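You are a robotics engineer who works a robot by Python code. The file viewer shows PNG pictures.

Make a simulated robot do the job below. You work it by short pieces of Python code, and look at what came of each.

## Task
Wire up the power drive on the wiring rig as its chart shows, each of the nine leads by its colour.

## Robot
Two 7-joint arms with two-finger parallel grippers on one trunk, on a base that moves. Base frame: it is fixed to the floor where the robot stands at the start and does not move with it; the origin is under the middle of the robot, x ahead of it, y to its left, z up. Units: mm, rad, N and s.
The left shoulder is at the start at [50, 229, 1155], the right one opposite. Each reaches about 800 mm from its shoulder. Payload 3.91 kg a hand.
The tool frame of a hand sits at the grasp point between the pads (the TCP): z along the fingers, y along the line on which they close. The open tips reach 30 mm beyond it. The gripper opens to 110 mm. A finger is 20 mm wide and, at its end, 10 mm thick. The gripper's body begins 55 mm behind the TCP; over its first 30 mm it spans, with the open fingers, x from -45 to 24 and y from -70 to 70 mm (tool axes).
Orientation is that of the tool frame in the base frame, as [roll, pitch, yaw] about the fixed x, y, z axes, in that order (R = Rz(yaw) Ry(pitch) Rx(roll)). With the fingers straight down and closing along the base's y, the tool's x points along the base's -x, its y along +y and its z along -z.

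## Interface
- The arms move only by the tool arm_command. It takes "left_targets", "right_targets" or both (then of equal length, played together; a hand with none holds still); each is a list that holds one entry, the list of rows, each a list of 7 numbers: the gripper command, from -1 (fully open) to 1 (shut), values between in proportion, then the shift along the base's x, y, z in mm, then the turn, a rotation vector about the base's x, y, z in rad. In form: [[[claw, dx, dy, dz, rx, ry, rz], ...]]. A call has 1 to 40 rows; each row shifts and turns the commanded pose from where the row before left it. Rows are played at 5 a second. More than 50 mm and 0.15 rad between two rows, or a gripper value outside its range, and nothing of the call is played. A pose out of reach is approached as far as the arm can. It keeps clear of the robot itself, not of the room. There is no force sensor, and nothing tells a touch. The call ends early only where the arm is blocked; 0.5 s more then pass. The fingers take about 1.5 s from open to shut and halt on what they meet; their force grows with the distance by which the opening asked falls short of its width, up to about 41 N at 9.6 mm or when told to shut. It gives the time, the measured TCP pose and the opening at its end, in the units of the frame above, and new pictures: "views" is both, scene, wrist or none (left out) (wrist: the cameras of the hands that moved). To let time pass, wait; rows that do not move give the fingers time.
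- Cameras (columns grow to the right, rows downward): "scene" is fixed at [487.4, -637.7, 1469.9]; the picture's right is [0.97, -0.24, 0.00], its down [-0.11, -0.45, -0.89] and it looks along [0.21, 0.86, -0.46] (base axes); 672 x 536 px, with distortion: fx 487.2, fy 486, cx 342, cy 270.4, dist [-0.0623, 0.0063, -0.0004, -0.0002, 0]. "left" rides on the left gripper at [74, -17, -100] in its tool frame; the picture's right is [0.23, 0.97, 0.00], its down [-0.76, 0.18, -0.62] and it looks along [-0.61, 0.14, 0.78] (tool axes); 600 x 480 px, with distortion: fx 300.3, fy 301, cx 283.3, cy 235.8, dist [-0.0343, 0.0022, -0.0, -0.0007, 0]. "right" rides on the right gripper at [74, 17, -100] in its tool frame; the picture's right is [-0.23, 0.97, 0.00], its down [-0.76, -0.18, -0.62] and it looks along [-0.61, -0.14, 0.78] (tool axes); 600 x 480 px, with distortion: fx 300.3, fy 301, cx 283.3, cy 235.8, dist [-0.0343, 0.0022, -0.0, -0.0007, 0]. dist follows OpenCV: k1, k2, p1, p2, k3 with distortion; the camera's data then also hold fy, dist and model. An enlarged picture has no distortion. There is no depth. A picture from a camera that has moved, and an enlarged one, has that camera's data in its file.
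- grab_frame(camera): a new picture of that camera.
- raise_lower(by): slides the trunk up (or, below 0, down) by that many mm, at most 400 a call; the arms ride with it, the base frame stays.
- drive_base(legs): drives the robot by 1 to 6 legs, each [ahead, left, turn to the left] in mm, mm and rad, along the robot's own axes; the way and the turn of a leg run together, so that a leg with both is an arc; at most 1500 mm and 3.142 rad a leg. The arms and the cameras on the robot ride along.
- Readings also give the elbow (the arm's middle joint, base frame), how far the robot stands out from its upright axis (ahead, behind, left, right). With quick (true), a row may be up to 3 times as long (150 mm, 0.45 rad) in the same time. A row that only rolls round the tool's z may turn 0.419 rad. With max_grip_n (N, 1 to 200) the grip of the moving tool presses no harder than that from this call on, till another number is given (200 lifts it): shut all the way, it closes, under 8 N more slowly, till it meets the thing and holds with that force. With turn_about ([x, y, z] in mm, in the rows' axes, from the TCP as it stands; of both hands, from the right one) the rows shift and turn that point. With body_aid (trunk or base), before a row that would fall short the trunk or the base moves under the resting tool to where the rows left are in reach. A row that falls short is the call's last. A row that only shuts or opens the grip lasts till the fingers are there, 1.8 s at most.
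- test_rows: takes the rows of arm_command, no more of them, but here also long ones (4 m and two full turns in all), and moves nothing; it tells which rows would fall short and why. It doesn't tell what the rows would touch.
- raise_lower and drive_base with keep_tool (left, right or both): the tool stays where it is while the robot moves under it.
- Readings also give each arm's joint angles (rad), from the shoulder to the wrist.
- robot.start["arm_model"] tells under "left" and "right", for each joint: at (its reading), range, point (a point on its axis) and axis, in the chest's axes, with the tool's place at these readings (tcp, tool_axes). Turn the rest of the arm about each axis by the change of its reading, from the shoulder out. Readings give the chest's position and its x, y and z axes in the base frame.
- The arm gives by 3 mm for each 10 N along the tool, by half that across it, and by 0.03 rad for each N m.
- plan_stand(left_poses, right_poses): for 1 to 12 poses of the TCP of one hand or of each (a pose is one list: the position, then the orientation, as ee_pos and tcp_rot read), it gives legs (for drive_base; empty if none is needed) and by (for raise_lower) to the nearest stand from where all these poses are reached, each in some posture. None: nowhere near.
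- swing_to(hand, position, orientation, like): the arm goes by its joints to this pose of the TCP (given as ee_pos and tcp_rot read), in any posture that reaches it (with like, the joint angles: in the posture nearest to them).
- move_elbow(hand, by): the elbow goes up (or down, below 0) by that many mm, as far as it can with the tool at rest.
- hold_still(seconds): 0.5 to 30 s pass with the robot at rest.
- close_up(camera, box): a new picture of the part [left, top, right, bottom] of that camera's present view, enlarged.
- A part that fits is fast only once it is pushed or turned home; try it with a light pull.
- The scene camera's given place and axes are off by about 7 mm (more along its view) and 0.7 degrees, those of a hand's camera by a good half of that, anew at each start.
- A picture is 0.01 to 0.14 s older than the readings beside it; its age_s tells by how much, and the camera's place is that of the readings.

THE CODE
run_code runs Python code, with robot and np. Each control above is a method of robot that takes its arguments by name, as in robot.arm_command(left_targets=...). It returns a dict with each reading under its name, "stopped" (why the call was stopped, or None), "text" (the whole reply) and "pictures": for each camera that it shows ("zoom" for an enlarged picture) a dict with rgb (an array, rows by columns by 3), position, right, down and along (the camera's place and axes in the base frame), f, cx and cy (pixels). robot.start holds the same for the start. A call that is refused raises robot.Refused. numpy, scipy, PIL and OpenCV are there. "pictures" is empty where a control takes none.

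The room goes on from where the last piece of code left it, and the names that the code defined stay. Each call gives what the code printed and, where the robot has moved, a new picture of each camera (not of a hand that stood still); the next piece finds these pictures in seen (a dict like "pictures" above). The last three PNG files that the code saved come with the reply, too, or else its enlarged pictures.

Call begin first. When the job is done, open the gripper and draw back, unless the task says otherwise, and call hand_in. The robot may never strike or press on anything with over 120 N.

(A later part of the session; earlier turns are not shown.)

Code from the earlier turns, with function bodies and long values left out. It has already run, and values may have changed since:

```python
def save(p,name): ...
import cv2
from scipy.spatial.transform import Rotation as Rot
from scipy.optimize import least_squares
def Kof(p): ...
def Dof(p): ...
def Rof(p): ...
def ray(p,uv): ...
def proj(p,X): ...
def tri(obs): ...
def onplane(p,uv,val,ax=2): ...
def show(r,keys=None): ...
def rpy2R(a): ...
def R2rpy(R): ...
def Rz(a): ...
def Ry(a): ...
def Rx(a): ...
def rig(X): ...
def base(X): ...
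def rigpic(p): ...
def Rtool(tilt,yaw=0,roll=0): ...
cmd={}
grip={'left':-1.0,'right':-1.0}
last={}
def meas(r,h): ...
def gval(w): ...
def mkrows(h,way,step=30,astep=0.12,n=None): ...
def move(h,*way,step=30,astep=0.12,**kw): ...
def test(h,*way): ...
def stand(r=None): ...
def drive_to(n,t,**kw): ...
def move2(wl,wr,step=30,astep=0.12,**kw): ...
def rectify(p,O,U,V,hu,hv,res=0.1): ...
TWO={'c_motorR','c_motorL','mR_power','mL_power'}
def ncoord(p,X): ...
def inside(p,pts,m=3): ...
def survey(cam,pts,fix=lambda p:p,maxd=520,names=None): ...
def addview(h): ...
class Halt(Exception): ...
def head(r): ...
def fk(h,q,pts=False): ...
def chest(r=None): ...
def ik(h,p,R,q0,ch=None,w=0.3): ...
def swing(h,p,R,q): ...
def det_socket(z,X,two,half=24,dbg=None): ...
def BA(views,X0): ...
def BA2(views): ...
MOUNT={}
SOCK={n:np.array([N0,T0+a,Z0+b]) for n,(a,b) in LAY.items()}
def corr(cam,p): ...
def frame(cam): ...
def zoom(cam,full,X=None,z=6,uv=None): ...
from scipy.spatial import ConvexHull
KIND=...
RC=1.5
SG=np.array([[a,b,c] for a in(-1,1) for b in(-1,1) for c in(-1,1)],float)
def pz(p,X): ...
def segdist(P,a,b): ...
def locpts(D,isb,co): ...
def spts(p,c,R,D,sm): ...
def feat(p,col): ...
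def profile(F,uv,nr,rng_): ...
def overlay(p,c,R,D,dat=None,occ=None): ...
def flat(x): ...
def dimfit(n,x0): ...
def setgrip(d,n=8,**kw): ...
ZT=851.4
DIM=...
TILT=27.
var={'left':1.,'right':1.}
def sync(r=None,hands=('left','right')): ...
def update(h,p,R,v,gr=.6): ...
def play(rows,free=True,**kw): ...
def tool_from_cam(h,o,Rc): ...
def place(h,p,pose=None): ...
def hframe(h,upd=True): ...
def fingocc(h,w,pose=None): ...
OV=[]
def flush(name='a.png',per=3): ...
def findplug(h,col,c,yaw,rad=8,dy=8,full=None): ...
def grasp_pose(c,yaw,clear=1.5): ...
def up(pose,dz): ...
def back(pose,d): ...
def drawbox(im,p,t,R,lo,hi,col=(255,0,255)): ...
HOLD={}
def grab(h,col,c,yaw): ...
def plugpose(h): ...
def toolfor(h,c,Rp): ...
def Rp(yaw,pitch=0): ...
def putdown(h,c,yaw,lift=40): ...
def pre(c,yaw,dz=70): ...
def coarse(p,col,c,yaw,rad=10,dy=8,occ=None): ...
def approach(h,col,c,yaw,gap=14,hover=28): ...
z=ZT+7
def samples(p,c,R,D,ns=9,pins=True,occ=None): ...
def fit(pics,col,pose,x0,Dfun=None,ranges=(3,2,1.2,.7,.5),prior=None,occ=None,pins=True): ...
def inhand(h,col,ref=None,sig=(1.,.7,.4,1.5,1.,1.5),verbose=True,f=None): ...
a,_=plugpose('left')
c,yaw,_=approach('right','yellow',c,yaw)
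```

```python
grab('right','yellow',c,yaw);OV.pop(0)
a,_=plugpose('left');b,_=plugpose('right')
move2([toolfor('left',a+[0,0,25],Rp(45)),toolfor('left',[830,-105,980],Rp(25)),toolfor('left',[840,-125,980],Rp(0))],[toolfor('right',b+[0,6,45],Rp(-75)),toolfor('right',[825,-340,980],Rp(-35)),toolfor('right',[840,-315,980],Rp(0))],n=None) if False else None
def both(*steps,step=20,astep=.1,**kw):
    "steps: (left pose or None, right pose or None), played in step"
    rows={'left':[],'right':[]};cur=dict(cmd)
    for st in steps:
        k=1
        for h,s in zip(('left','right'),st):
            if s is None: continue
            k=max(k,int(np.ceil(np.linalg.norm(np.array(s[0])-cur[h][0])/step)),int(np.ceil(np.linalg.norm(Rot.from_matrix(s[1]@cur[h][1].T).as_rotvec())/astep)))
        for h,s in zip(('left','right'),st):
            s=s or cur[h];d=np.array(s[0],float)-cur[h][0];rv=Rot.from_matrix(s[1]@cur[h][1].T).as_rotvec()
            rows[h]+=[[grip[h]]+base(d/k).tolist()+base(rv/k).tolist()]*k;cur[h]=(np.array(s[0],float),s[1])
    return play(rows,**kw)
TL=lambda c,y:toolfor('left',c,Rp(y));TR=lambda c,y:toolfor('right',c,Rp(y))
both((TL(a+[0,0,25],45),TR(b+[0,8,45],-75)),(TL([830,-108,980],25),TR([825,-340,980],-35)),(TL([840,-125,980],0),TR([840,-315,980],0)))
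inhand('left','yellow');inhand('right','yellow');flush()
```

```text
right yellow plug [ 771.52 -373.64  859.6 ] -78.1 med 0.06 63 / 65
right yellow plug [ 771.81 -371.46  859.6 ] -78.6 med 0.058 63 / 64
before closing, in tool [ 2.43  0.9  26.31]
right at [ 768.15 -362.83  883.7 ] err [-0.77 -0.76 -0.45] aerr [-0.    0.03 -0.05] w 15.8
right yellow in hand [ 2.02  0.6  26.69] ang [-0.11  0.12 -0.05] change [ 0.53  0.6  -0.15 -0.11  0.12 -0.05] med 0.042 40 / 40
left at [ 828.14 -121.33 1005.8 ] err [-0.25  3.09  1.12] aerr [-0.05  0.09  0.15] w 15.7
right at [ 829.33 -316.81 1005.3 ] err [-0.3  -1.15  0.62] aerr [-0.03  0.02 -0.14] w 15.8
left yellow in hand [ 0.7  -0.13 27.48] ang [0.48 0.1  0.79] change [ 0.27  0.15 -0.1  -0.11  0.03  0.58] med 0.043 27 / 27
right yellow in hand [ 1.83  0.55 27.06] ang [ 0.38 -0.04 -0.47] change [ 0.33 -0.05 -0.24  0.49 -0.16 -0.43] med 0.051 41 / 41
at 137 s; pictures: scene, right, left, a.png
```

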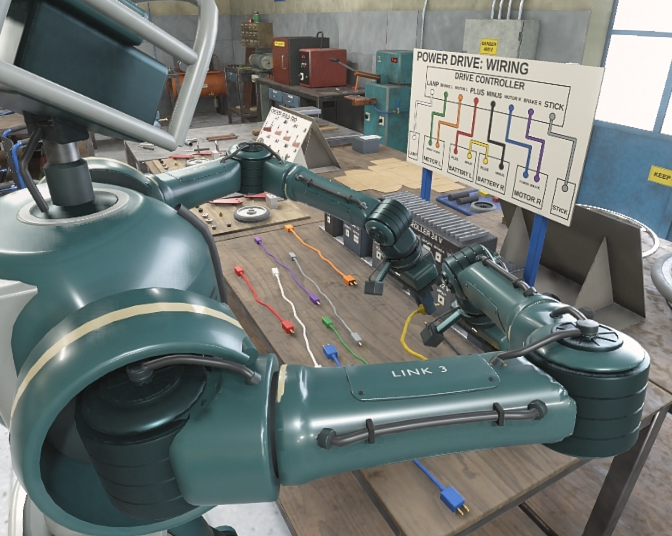

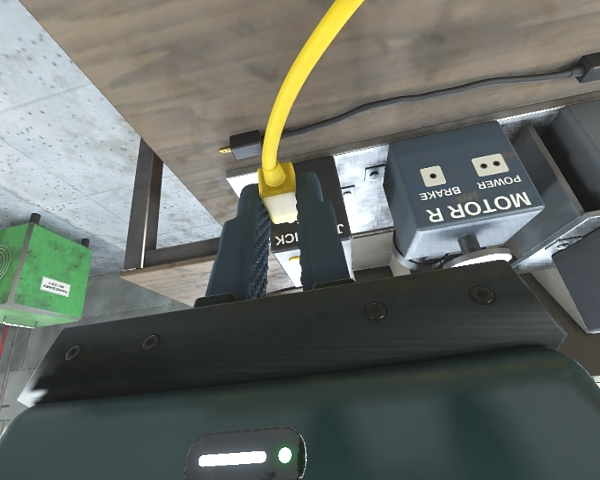

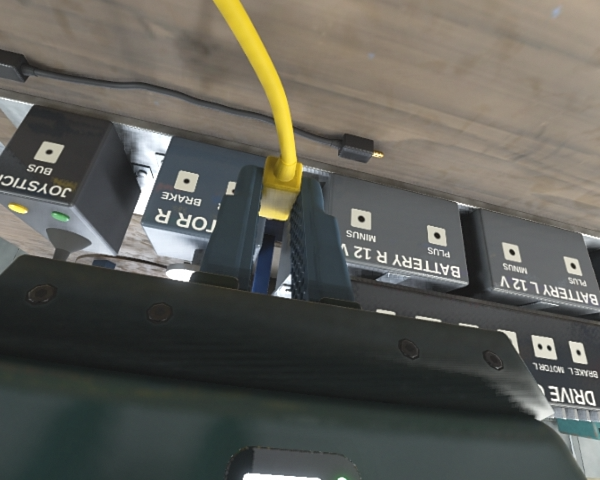

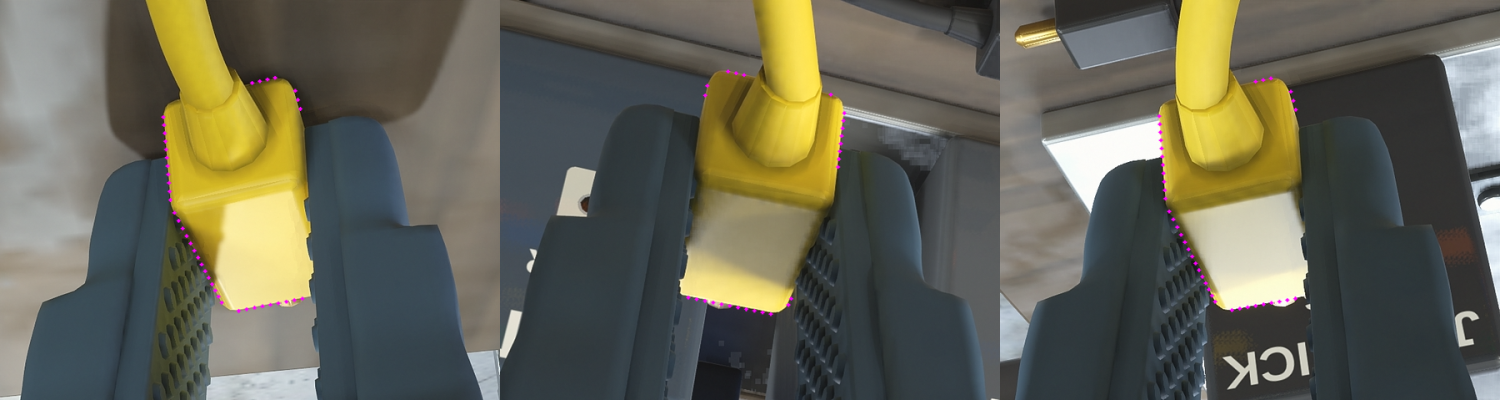

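```python
THICK={'c_plus','c_minus','bR_minus','bR_plus','bL_minus','bL_plus'}
USED=set()
def holes():
    out={}
    for n,X in SOCK.items():
        if n in USED: continue
        if n in TWO: out[n+'+']=(X+[0,5.45,0],2.5);out[n+'-']=(X-[0,5.45,0],2.5)
        else: out[n]=(X,3.55 if n in THICK else 2.45)
    return out
def det_hole(z,X,r,srch=3.5):
    res=.1;half=srch+r+3;g=rectify(z,X,[0,-1,0],[0,0,-1],half,half,res).astype(np.float32).mean(2)
    k=int((r+2.5)/res);yy,xx=np.mgrid[-k:k+1,-k:k+1]*res;rr=np.hypot(xx,yy);T=(rr>r).astype(np.float32)
    m=cv2.matchTemplate(g,T,cv2.TM_CCOEFF_NORMED);i,j=np.unravel_index(m.argmax(),m.shape)
    if m.max()<.5: return None
    c=np.array([j+k,i+k],float);A=np.linspace(0,2*np.pi,36,endpoint=False);U=np.c_[np.cos(A),np.sin(A)];ds=np.arange(r-1.5,r+1.8,.05)
    for it in range(2):
        q=c+U[:,None]*ds[None,:,None]/res;v=cv2.remap(g,q[...,0].astype(np.float32),q[...,1].astype(np.float32),cv2.INTER_LINEAR)
        lo=v[:,:8].mean(1);hi=v[:,-8:].mean(1);H_=np.percentile(hi,75);L_=np.median(lo)
        if H_-L_<40: return None
        ok=(np.abs(hi-H_)<.2*(H_-L_))&(np.abs(lo-L_)<.25*(H_-L_))
        if ok.sum()<22: return None
        e=ds[np.argmax(v>(L_+.42*(H_-L_)),1)]
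        s=least_squares(lambda x:(U[ok]@x[:2]+x[2]-e[ok]),[0,0,r],loss='cauchy',f_scale=.08);c=c+s.x[:2]/res
    if abs(s.x[2]-r)>.35 or np.median(np.abs(s.fun))>.1: return None
    cc=c*res-half;return X+[0,-cc[0],-cc[1]]
def locate(h,maxd=330,nmax=7,verbose=True,srch=3.5):
    f=hframe(h);zs=[];obs=[];occ=fingocc(h,DIM[KIND[HOLD[h][0]]]['W'] if h in HOLD else (1-grip[h])*55)
    tipw=cmd[h][0]
    for n,(X,r) in sorted(holes().items(),key=lambda kv:np.linalg.norm(kv[1][0]-tipw)):
        box=X+np.array([[0,a,b] for a in(-9,9) for b in(-9,9)])
        if np.linalg.norm(X-f['position'])>maxd or not inside(f,box,8): continue
        uv=proj(f,X)[0]
        if uv[1]>(322-0.125*uv[0] if h=='right' else 252+0.145*uv[0])-5: continue
        if occ(f,pz(f,X[None])[0],X[None])[0]: continue
        z=next((q for q in zs if inside(q,box)),None)
        if z is None:
            if len(zs)>=nmax: continue
            z=zoom(h,f,X,4.);zs.append(z)
        d=det_hole(z,X,r,srch)
        if d is not None: obs.append((n,X,ncoord(z,d)))
    if not obs: print(h,'no sockets seen');return None
    t0,R0_=cmd[h];sp=max(.5,np.sqrt(var[h]))
    def pose(x): return t0+x[:3],Rot.from_rotvec(x[3:]*1e-3).as_matrix()@R0_
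    def fn(x):
        q=place(h,{},pose(x));return np.r_[np.concatenate([(ncoord(q,X)-u)/.0004 for n,X,u in obs]),x[:3]/(sp+.5),x[3:]/2.5]
    s=least_squares(fn,np.zeros(6));sd=np.sqrt(np.diag(np.linalg.inv(s.jac.T@s.jac)))
    cmd[h]=pose(s.x);var[h]=float(np.mean(sd[:3]**2))
    if verbose: print(h,'located by',[o[0] for o in obs],'corr',s.x,'sd',sd[:3],'maxres',np.abs(s.fun[:-6]).max().round(1))
    return s.x
def atsock(h,s,d,off=(0,0)):
    "tool pose with the pin tip d mm before the socket face"
    D=DIM[KIND[HOLD[h][0]]];return toolfor(h,SOCK[s]+[-(d+D['Lp']+D['L']/2),off[0],off[1]],np.eye(3))
drive_to(286,75)
both((atsock('left','bL_minus',35),TR([885,-30,935],0)))
locate('left');locate('right')
```

```text
stand [295.06  84.6   -0.05]
left at [890.73 153.3  937.4 ] err [1.69 1.04 1.22] aerr [0.04 0.18 0.03] w 15.7
right at [874.95 -30.52 959.4 ] err [ 0.58 -0.04 -0.55] aerr [ 0.3  -0.08 -0.14] w 15.8
left located by ['bL_minus', 'bL_plus', 'bR_plus', 'mL_power-', 'mL_power+'] corr [-0.28  0.48  0.83  0.62 -0.34 -0.21] sd [0.12 0.1  0.19] maxres 1.3
right located by ['bR_plus', 'mR_power+', 'mR_power-', 'mR_brake', 'bL_minus'] corr [ 0.67  0.23  0.34  1.46 -0.39 -1.02] sd [0.13 0.17 0.22] maxres 0.5
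at 148 s; pictures: scene, right, left, 492_zoom.png, 493_zoom.png, 494_zoom.png
```

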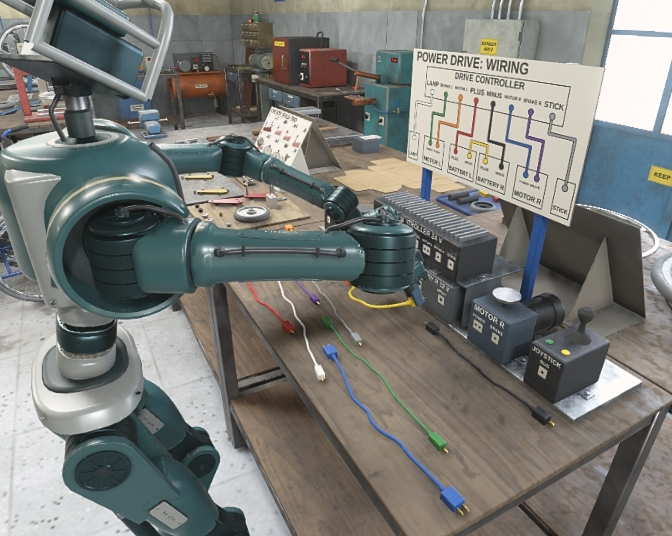

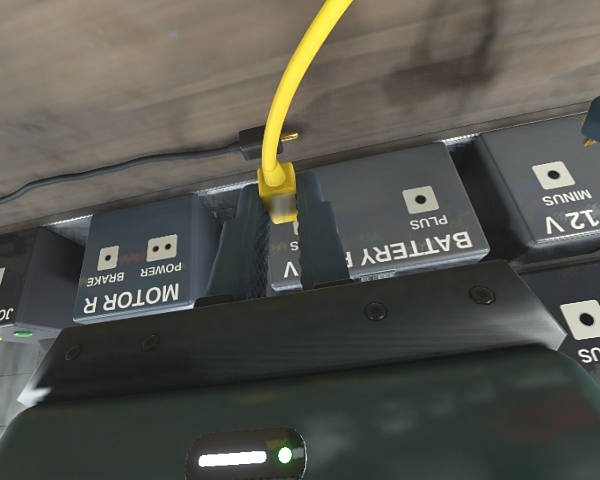

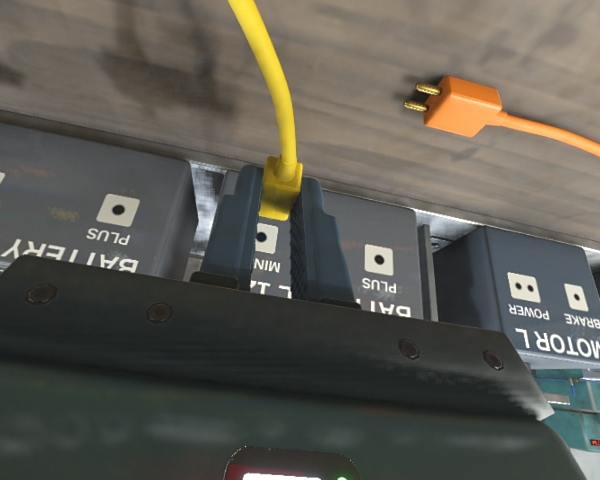

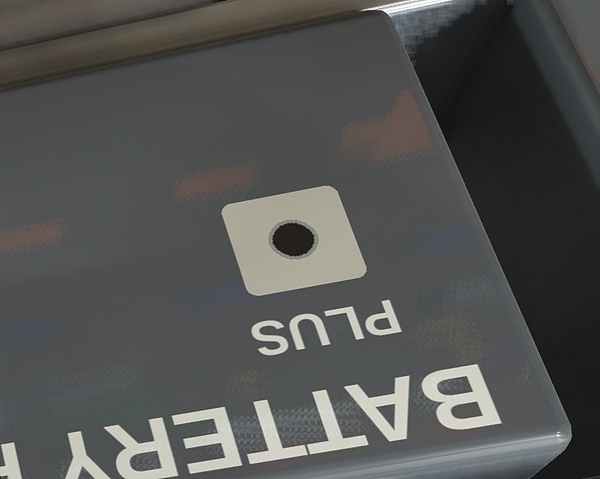

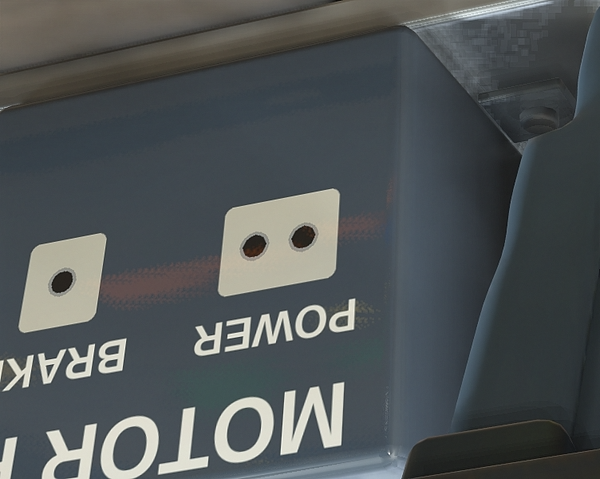

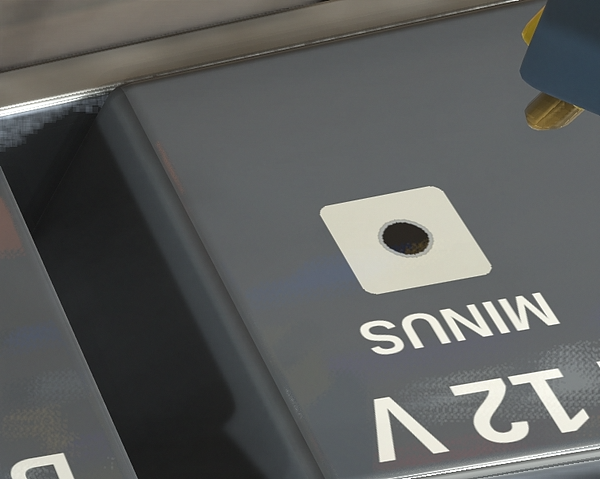

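```python
def sideview(h,o,zf=5,do_fit=True,loc=True):
    "look with camera o at the plug held by h"
    col=HOLD[h][0];D=DIM[KIND[col]];c,R=plugpose(h)
    f=frame('scene') if o=='scene' else place(o,frame(o));z=zoom(o,f,c+R@[10,0,0],zf);occ=fingocc(h,D['W']-.8)
    OV.append(overlay(z,c,R,D,occ=occ))
    if do_fit:
        Rc=Rof(z);v=c-z['position'];v/=np.linalg.norm(v)
        x,inf=fit([z],col,lambda x:(c+x,R),np.zeros(3),ranges=(2,1.5,1,.6),prior=lambda x:x/np.array([1.,.3,1])*.15,occ=occ)
        print('side view correction',x,inf['med'],inf['inl'],'/',inf['n']);OV.append(overlay(z,c+x,R,D,occ=occ));return x
move('left',atsock('left','bL_minus',4),step=10,free=False);locate('left');print('plug',plugpose('left')[0]-SOCK['bL_minus']+[27.89,0,0])
sideview('left','right');inhand('left','yellow');flush()
```

```text
left at [917.88 152.29 934.6 ] err [-2.16  0.03 -1.58] aerr [-0.06  0.18 -0.02] w 15.7
left located by ['bL_minus', 'bL_plus', 'bR_plus', 'mL_power-', 'mL_power+'] corr [-1.26  0.68 -1.62  1.03  0.64 -1.22] sd [0.1  0.07 0.12] maxres 0.6
plug [-5.41  0.67 -1.71]
side view correction [ 1.59 -0.32 -1.4 ] 0.002 17 / 23
left yellow in hand [ 0.69 -0.08 27.79] ang [0.22 0.77 0.69] change [ 0.15  0.04 -0.27 -0.25  0.67 -0.1 ] med 0.008 28 / 28
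at 154 s; pictures: scene, left, a.png
```

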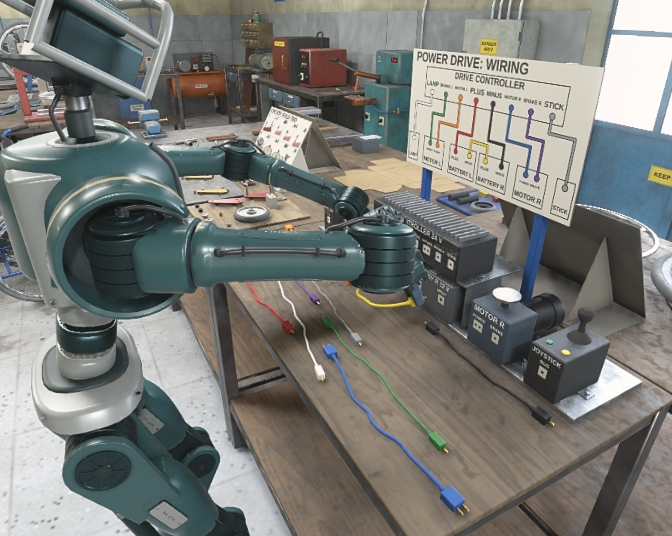

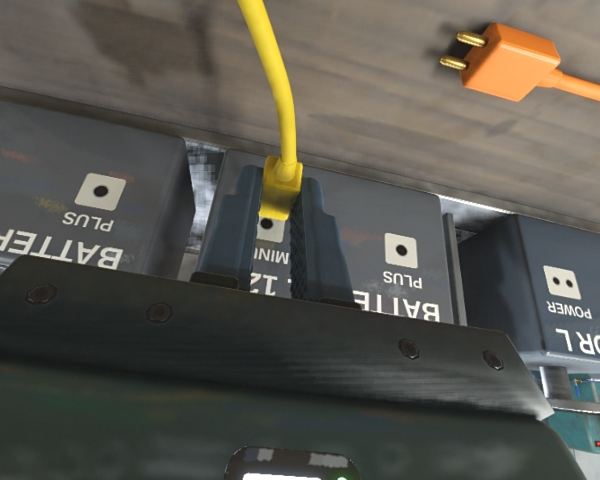

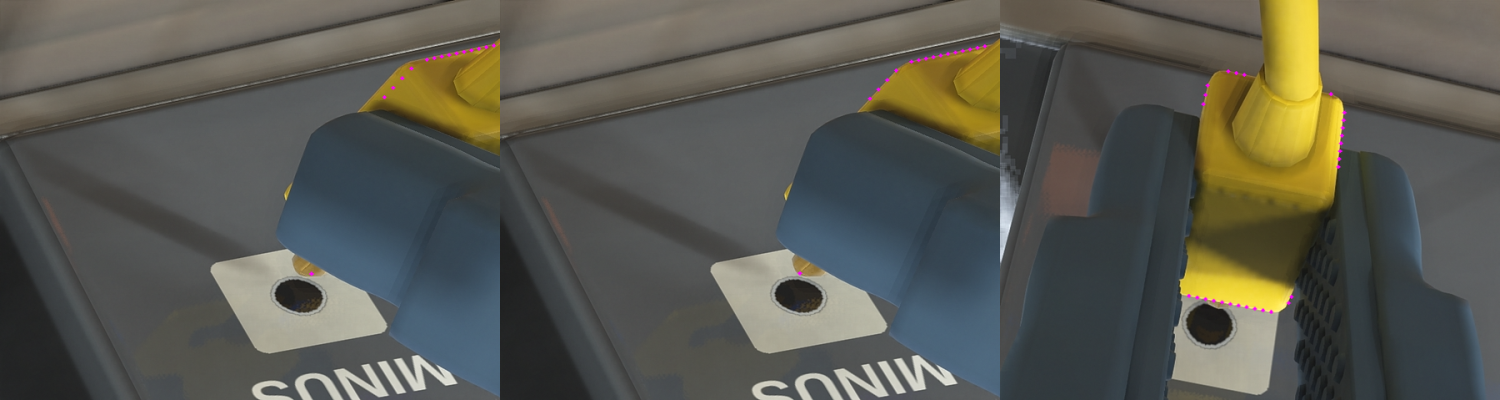

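```python
ZT=850.0
DIM={'thin':dict(L=30,W=14.0,H=13.2,Lp=13.2,rp=1.9,pins=[0]),'thick':dict(L=30,W=16.95,H=16.6,Lp=13.2,rp=2.9,pins=[0]),'two':dict(L=30,W=21.85,H=14.2,Lp=13.2,rp=1.9,pins=[-5.5,5.5])}
for h in('left','right'):
    col,c,R=HOLD[h];v=c-MOUNT[h][0];v/=np.linalg.norm(v);HOLD[h]=(col,c+v*1.8,R)
    inhand(h,'yellow',sig=(3,1,2,1,.5,1));inhand(h,'yellow',sig=(3,1,2,1,.5,1));OV.pop()
locate('right');sideview('left','right');print('plug',plugpose('left')[0]-SOCK['bL_minus']+[28.2,0,0]);flush(per=4)
```

```text
left yellow in hand [-0.27  0.09 29.5 ] ang [0.2  0.75 0.68] change [ 0.14  0.01 -0.1  -0.03 -0.02 -0.02] med 0.004 28 / 28
left yellow in hand [-0.33  0.11 29.63] ang [0.18 0.74 0.69] change [ 0.11  0.01 -0.08 -0.01 -0.01  0.02] med 0.007 28 / 28
right yellow in hand [ 0.81  0.19 28.87] ang [ 0.43 -0.04 -0.14] change [ 0.24 -0.14 -0.17  0.05 -0.    0.34] med 0.005 28 / 28
right yellow in hand [ 0.79  0.21 28.9 ] ang [ 0.44 -0.05 -0.02] change [ 0.03  0.02 -0.02  0.02 -0.01  0.12] med 0.004 28 / 28
right located by ['bR_plus', 'mR_power+', 'mR_power-', 'mR_brake', 'bL_minus'] corr [ 0.05  0.05 -0.05 -0.28  0.02 -0.7 ] sd [0.13 0.17 0.22] maxres 0.5
side view correction [ 0.22 -0.04 -0.25] 0.0 17 / 19
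plug [-3.2   0.86 -3.15]
at 160 s; pictures: a.png
```

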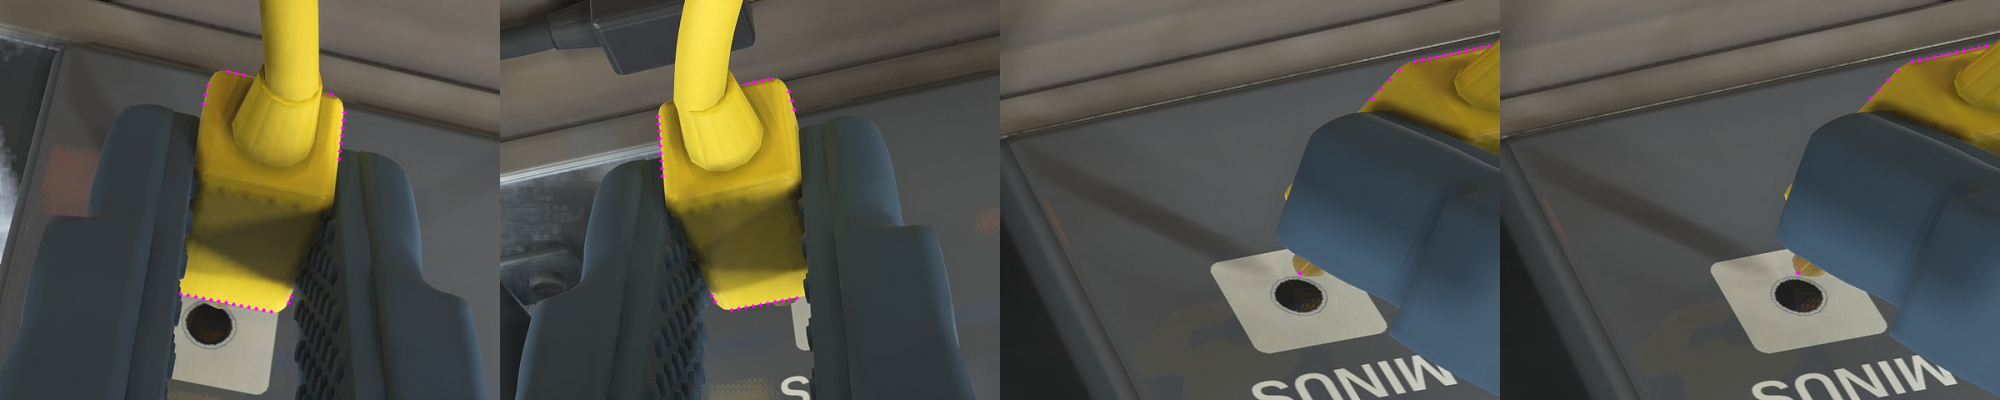

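```python
def perr(h,s):
    D=DIM[KIND[HOLD[h][0]]];c,R=plugpose(h);tip=c+R@[D['L']/2+D['Lp'],0,0]
    return tip-SOCK[s],np.degrees(Rot.from_matrix(R).as_rotvec())
def align(h,s,d=4,tol=.35,n=4):
    for i in range(n):
        move(h,atsock(h,s,d),step=6,free=False,quiet=True);var[h]=max(var[h],1.);locate(h,verbose=False,nmax=4)
        e,a=perr(h,s);print(' align tip',e,'ang',a)
        if np.abs(e[1:]).max()<tol and np.abs(a).max()<.6: break
    return e
align('left','bL_minus');sideview('left','right');OV.pop()
def push(h,s,d,step=2):
    t,R=cmd[h];want=t+[d,0,0];move(h,(want,R),step=step,free=False,quiet=True,tol=9)
    aim=cmd[h];var[h]=4.;locate(h,verbose=False,nmax=4,srch=5);e,a=perr(h,s);lag=cmd[h][0]-aim[0]
    print(' push tip',e,'ang',a,'lag',lag);return e,lag
push('left','bL_minus',7);sideview('left','right',do_fit=False);flush()
```

```text
align tip [-4.63 -0.26  0.12] ang [-0.01  0.05  0.19]
side view correction [ 0.1  -0.05 -0.19] 0.004 16 / 20
 push tip [ 2.06  0.09 -0.17] ang [0.02 0.12 0.2 ] lag [-0.28  0.34 -0.24]
at 167 s; pictures: scene, left, a.png
```

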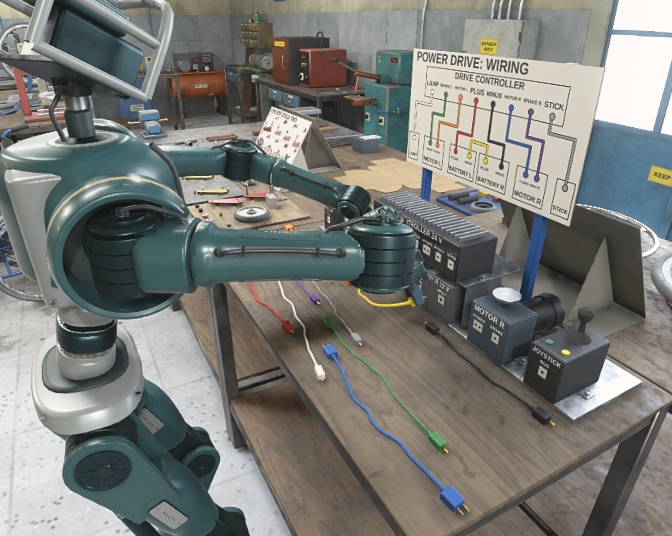

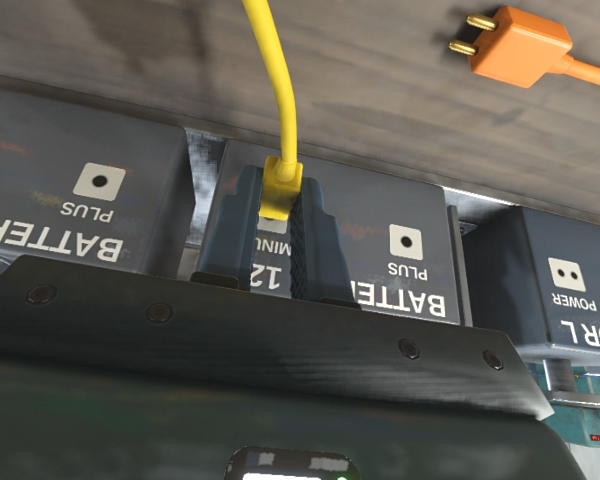

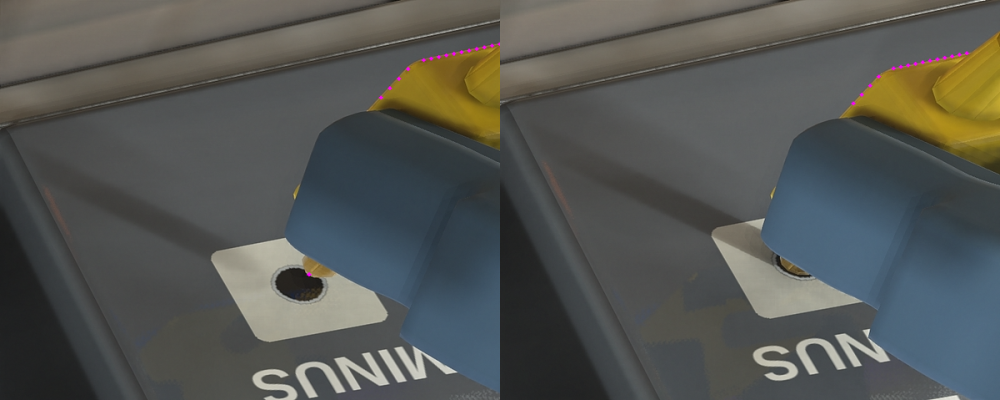

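```python
tot=np.zeros(3)
for d in(5,4,2.5):
    e,lag=push('left','bL_minus',d);tot+=lag;print('total lag',tot)
    if tot[0]<-4: break
inhand('left','yellow',sig=(1,1,1,1,3,1));sideview('left','right',do_fit=False);flush()
```

```text
push tip [ 6.48  0.09 -0.18] ang [0.09 0.29 0.25] lag [-0.5  -0.08  0.13]
total lag [-0.5  -0.08  0.13]
 push tip [ 7.94  0.09 -0.19] ang [0.11 0.38 0.29] lag [-2.49 -0.04  0.06]
total lag [-2.99 -0.12  0.18]
 push tip [ 9.38  0.06 -0.19] ang [0.19 0.61 0.34] lag [-0.96 -0.1   0.16]
total lag [-3.95 -0.22  0.34]
left yellow in hand [-0.31  0.05 29.58] ang [0.17 0.49 0.42] change [-0.04 -0.05  0.03 -0.01 -0.25 -0.28] med 0.001 27 / 27
at 176 s; pictures: scene, left, a.png
```

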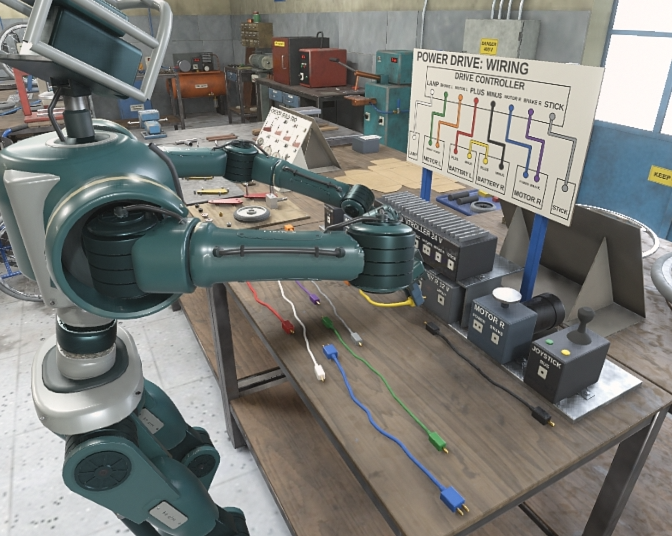

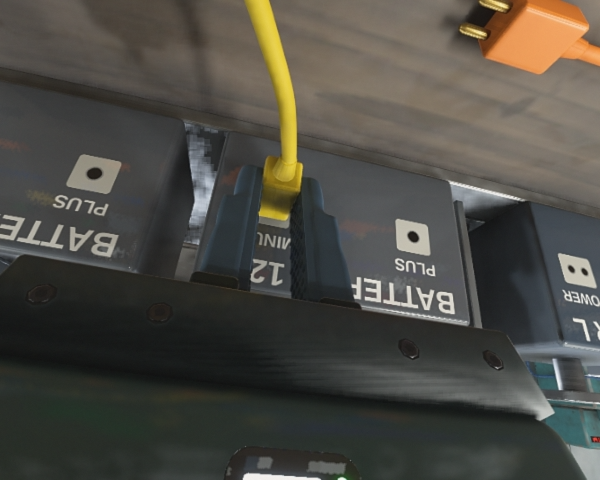

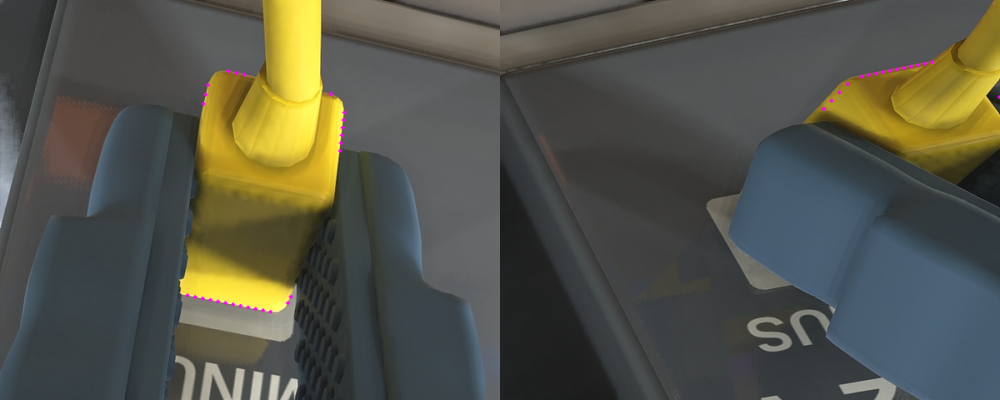

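```python
for d in(2.5,2.5,2,2):
    e0=e[0];e,lag=push('left','bL_minus',d);tot+=lag;print('total lag',tot)
    if tot[0]<-9 or (e[0]>12 and e[0]-e0<.5): break
inhand('left','yellow',sig=(1,1,1,1,3,1));sideview('left','right');flush()
```

```text
push tip [12.73 -0.12 -0.03] ang [0.17 0.4  0.12] lag [ 0.92 -0.02  0.04]
total lag [-3.04 -0.24  0.38]
 push tip [13.33 -0.15 -0.05] ang [0.19 0.54 0.03] lag [-1.84  0.03  0.08]
total lag [-4.88 -0.21  0.46]
 push tip [13.37 -0.18 -0.07] ang [0.26 0.61 0.03] lag [-1.93 -0.07  0.03]
total lag [-6.81 -0.29  0.49]
left yellow in hand [-0.18  0.02 29.35] ang [-0.04  0.68  0.3 ] change [-0.22 -0.03  0.15 -0.21  0.19 -0.12] med 0.001 28 / 28
side view correction [ 1.42 -0.23 -1.37] 0.003 16 / 16
at 185 s; pictures: scene, left, a.png
```

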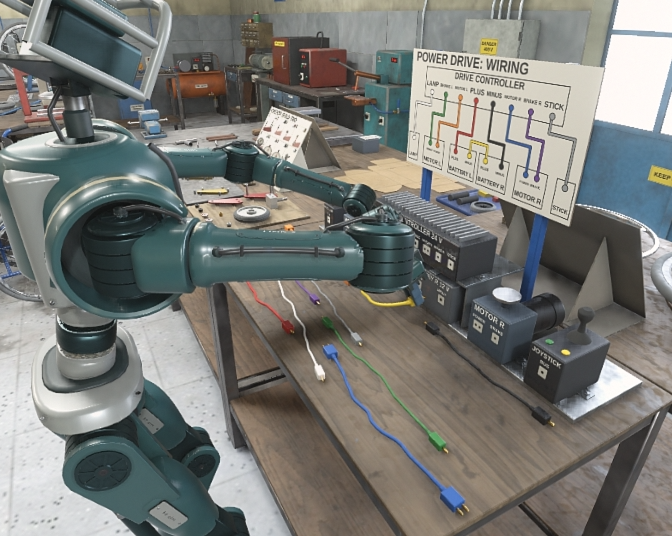

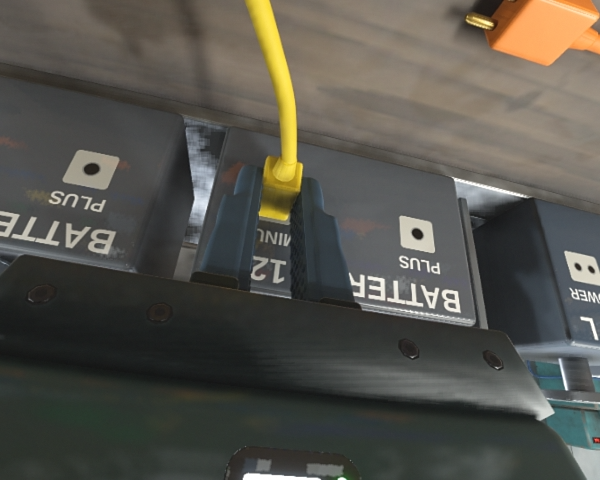

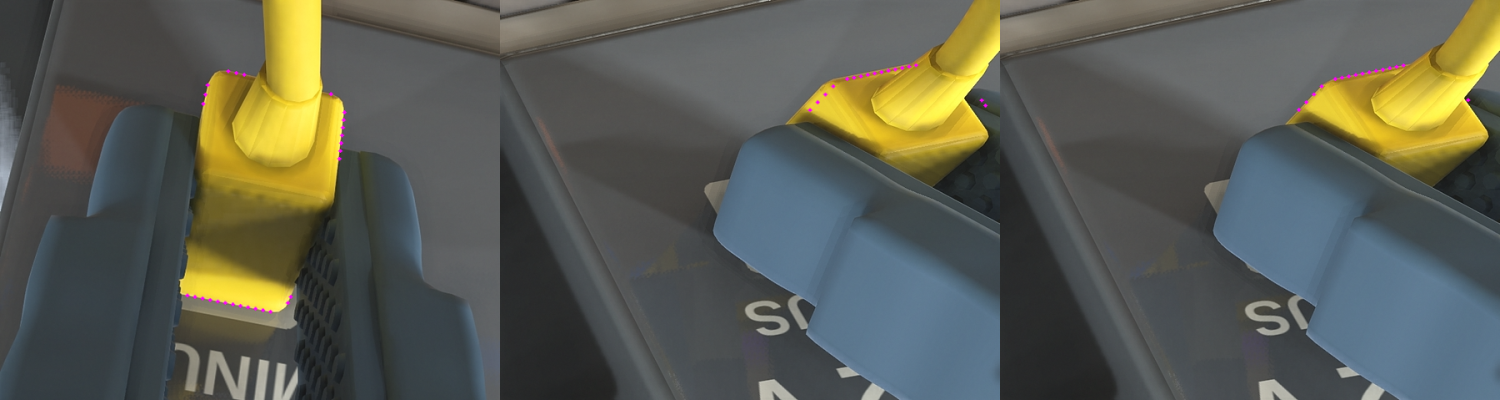

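```python
e,lag=push('left','bL_minus',tot[0]-1.2);tot+=lag;print('total lag',tot)
```

```text
left at [935.4  151.25 937.9 ] err [ 8.07 -0.31  0.02] aerr [-0.07 -0.5  -0.03] w 15.7
 push tip [13.09 -0.22  0.02] ang [-0.14  0.55 -0.12] lag [ 7.84  0.17 -0.15]
total lag [ 1.03 -0.12  0.34]
at 190 s; pictures: scene, 595_zoom.png, 596_zoom.png, 597_zoom.png
```

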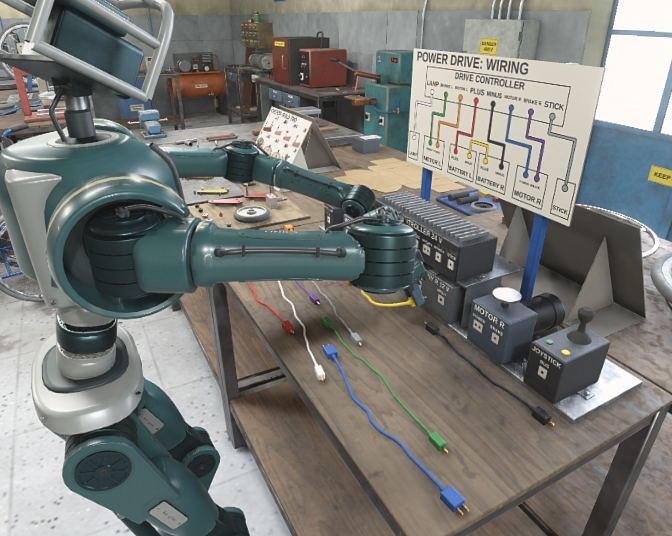

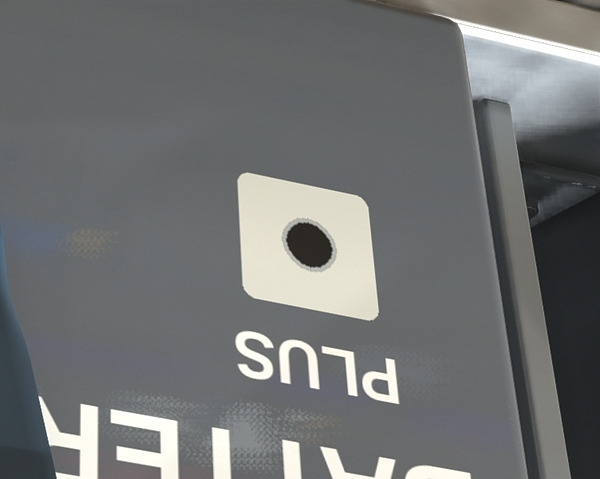

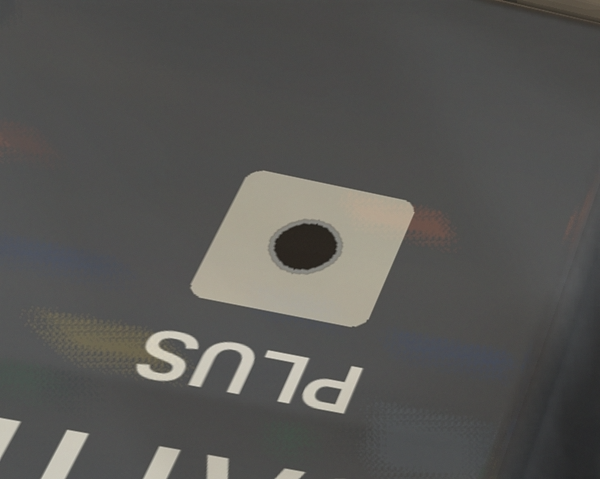

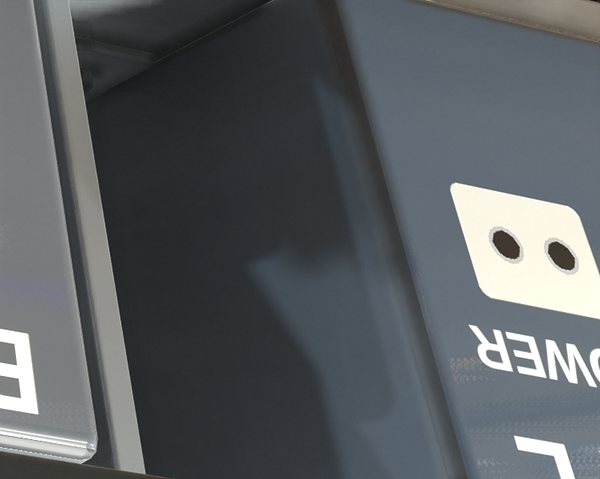

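```python
SEAT={}
def release(h,s,lagn=0.,gap=7):
    col=HOLD[h][0];D=DIM[KIND[col]];t,R=cmd[h]
    cmd[h]=(t-[lagn,0,0],R);move(h,(t,R),free=False,quiet=True)
    setgrip({h:D['W']+gap},n=4,quiet=True,free=False);del HOLD[h];USED.add(s);SEAT[s]=col
    move(h,back(cmd[h],14),back(cmd[h],45),step=10,quiet=True)
def seated(h,s,col=None,loc=True,zf=4.5):
    col=col or SEAT[s];D=DIM[KIND[col]]
    if loc: locate(h,verbose=False,nmax=3)
    c0=SOCK[s]-[15,0,0];f=place(h,frame(h));z=zoom(h,f,c0,zf);occ=fingocc(h,(1-grip[h])*55)
    pose=lambda x:(c0+x[:3],Rot.from_rotvec(np.radians(x[3:])).as_matrix())
    x,inf=fit([z],col,pose,np.zeros(6),ranges=(3,2,1.2,.8,.5),prior=lambda x:x/np.array([5,.4,.2,3,.7,.7])*.15,occ=occ,pins=False)
    print('seated',s,col,'gap %.2f'%-x[0],x[1:],inf['med'],inf['inl'],'/',inf['n']);OV.append(overlay(z,*pose(x),D,occ=occ));return x
release('left','bL_minus',tot[0])
seated('left','bL_minus')
move('left',([880,270,1000],Rtool(TILT,-15)));flush()
```

```text
seated bL_minus yellow gap -0.68 [-0.04  0.05 -0.56  0.26  0.16] 0.007 66 / 66
left at [879.84 268.37 999.1 ] err [-0.16 -1.63 -0.9 ] aerr [ 0.17 -0.09 -0.29] w 23.7
at 200 s; pictures: scene, left, a.png
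```

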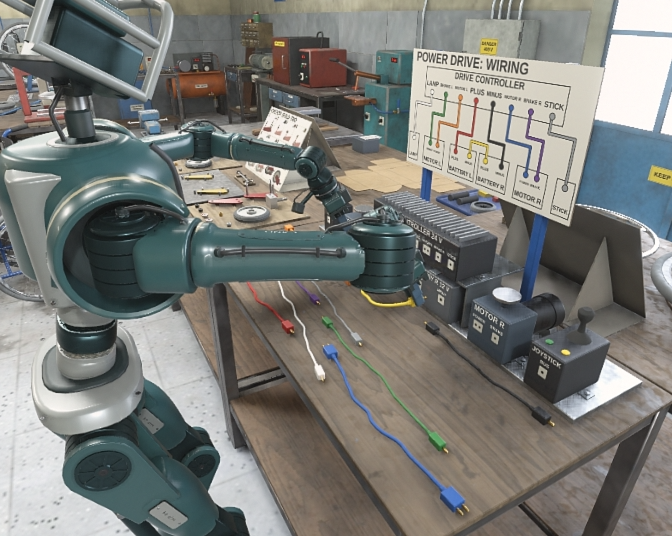

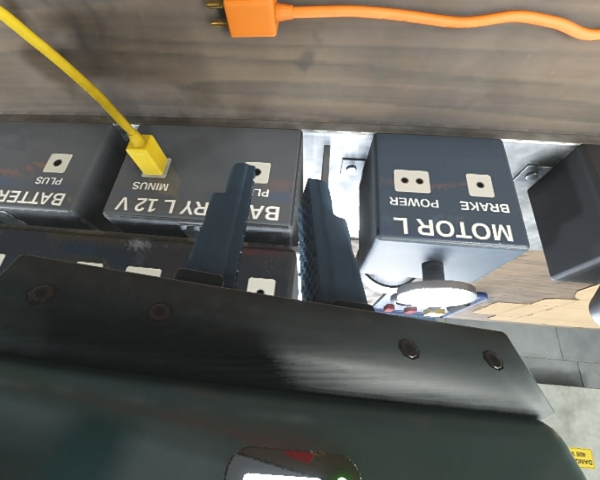

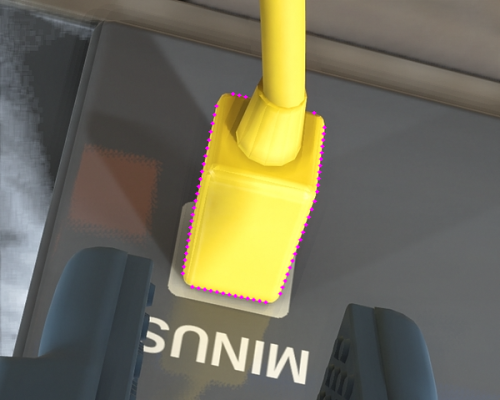

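```python
def insert(h,s,rel=True):
    col=HOLD[h][0]
    inhand(h,col,sig=(2,1,1.5,1,.7,1));OV.pop();x,inf=inhand(h,col,sig=(2,1,1.5,1,.7,1))
    if inf['inl']<.7*inf['n']: raise Halt('in-hand fit poor')
    locate(h,nmax=4)
    e=align(h,s)
    if np.abs(e[1:]).max()>.6: raise Halt('not aligned')
    tot=np.zeros(3);e,lag=push(h,s,3-e[0]);tot+=lag;last['tot']=tot
    if e[0]<1.5 or tot[0]<-1.8: raise Halt('pin did not enter')
    e,lag=push(h,s,9.5-e[0]);tot+=lag
    if e[0]<5.5: raise Halt('pin stuck')
    for d in(6,2,2,1.5,1.5):
        e0=e[0];e,lag=push(h,s,d);tot+=lag
        if tot[0]<-7.5 or (e[0]>12.3 and e[0]-e0<.5): break
    print('total lag',tot);home=e[0]
    x,inf=inhand(h,col,sig=(1,1,1,1,2,1));OV.pop();e,a=perr(h,s);print('tip',e)
    if e[0]<12.2: raise Halt('not home')
    t,R=cmd[h];cmd[h]=(t-[tot[0],0,0],R);tot[0]=0
    e,lag=push(h,s,(t-cmd[h][0])[0]-1.2);lagn=lag[0];print('pull: lag',lagn)
    if e[0]<home-.9: raise Halt('came out under a light pull')
    if rel: release(h,s,lagn);seated(h,s)
move('right',TR([880,60,925],0),atsock('right','bR_plus',25),step=15)
insert('right','bR_plus');flush()
```

```text
right at [896.33  59.2  938.4 ] err [-1.9  -0.56  0.88] aerr [-0.2  -0.1   0.32] w 15.8
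right yellow in hand [ 0.82  0.21 28.92] ang [0.48 0.04 0.16] change [-0.01  0.01 -0.03  0.04  0.09  0.18] med 0.005 28 / 28
right yellow in hand [ 0.85  0.23 28.87] ang [0.51 0.07 0.21] change [-0.05  0.02  0.03  0.03  0.03  0.05] med 0.008 28 / 28
right located by ['bR_minus', 'mR_power+', 'mR_power-'] corr [-0.49 -0.1  -0.27 -1.3   0.19  0.12] sd [0.56 0.18 0.33] maxres 0.5
 align tip [-3.9  -0.54  0.11] ang [-0.11 -0.02  0.02]
 align tip [-4.   -0.51  0.01] ang [-0.09 -0.02  0.02]
 align tip [-3.63  0.58 -0.28] ang [-0.06 -0.04  0.  ]
 align tip [-3.73  0.61  0.56] ang [-0.06  0.01  0.  ]
Traceback (most recent call last):
  File "code49", line 24, in <module>
    insert('right','bR_plus');flush()
    ~~~~~~^^^^^^^^^^^^^^^^^^^
  File "code49", line 8, in insert
    if np.abs(e[1:]).max()>.6: raise Halt('not aligned')
                               ^^^^^^^^^^^^^^^^^^^^^^^^^
Halt: not aligned
at 208 s; pictures: scene, right, 636_zoom.png, 640_zoom.png, 641_zoom.png
```

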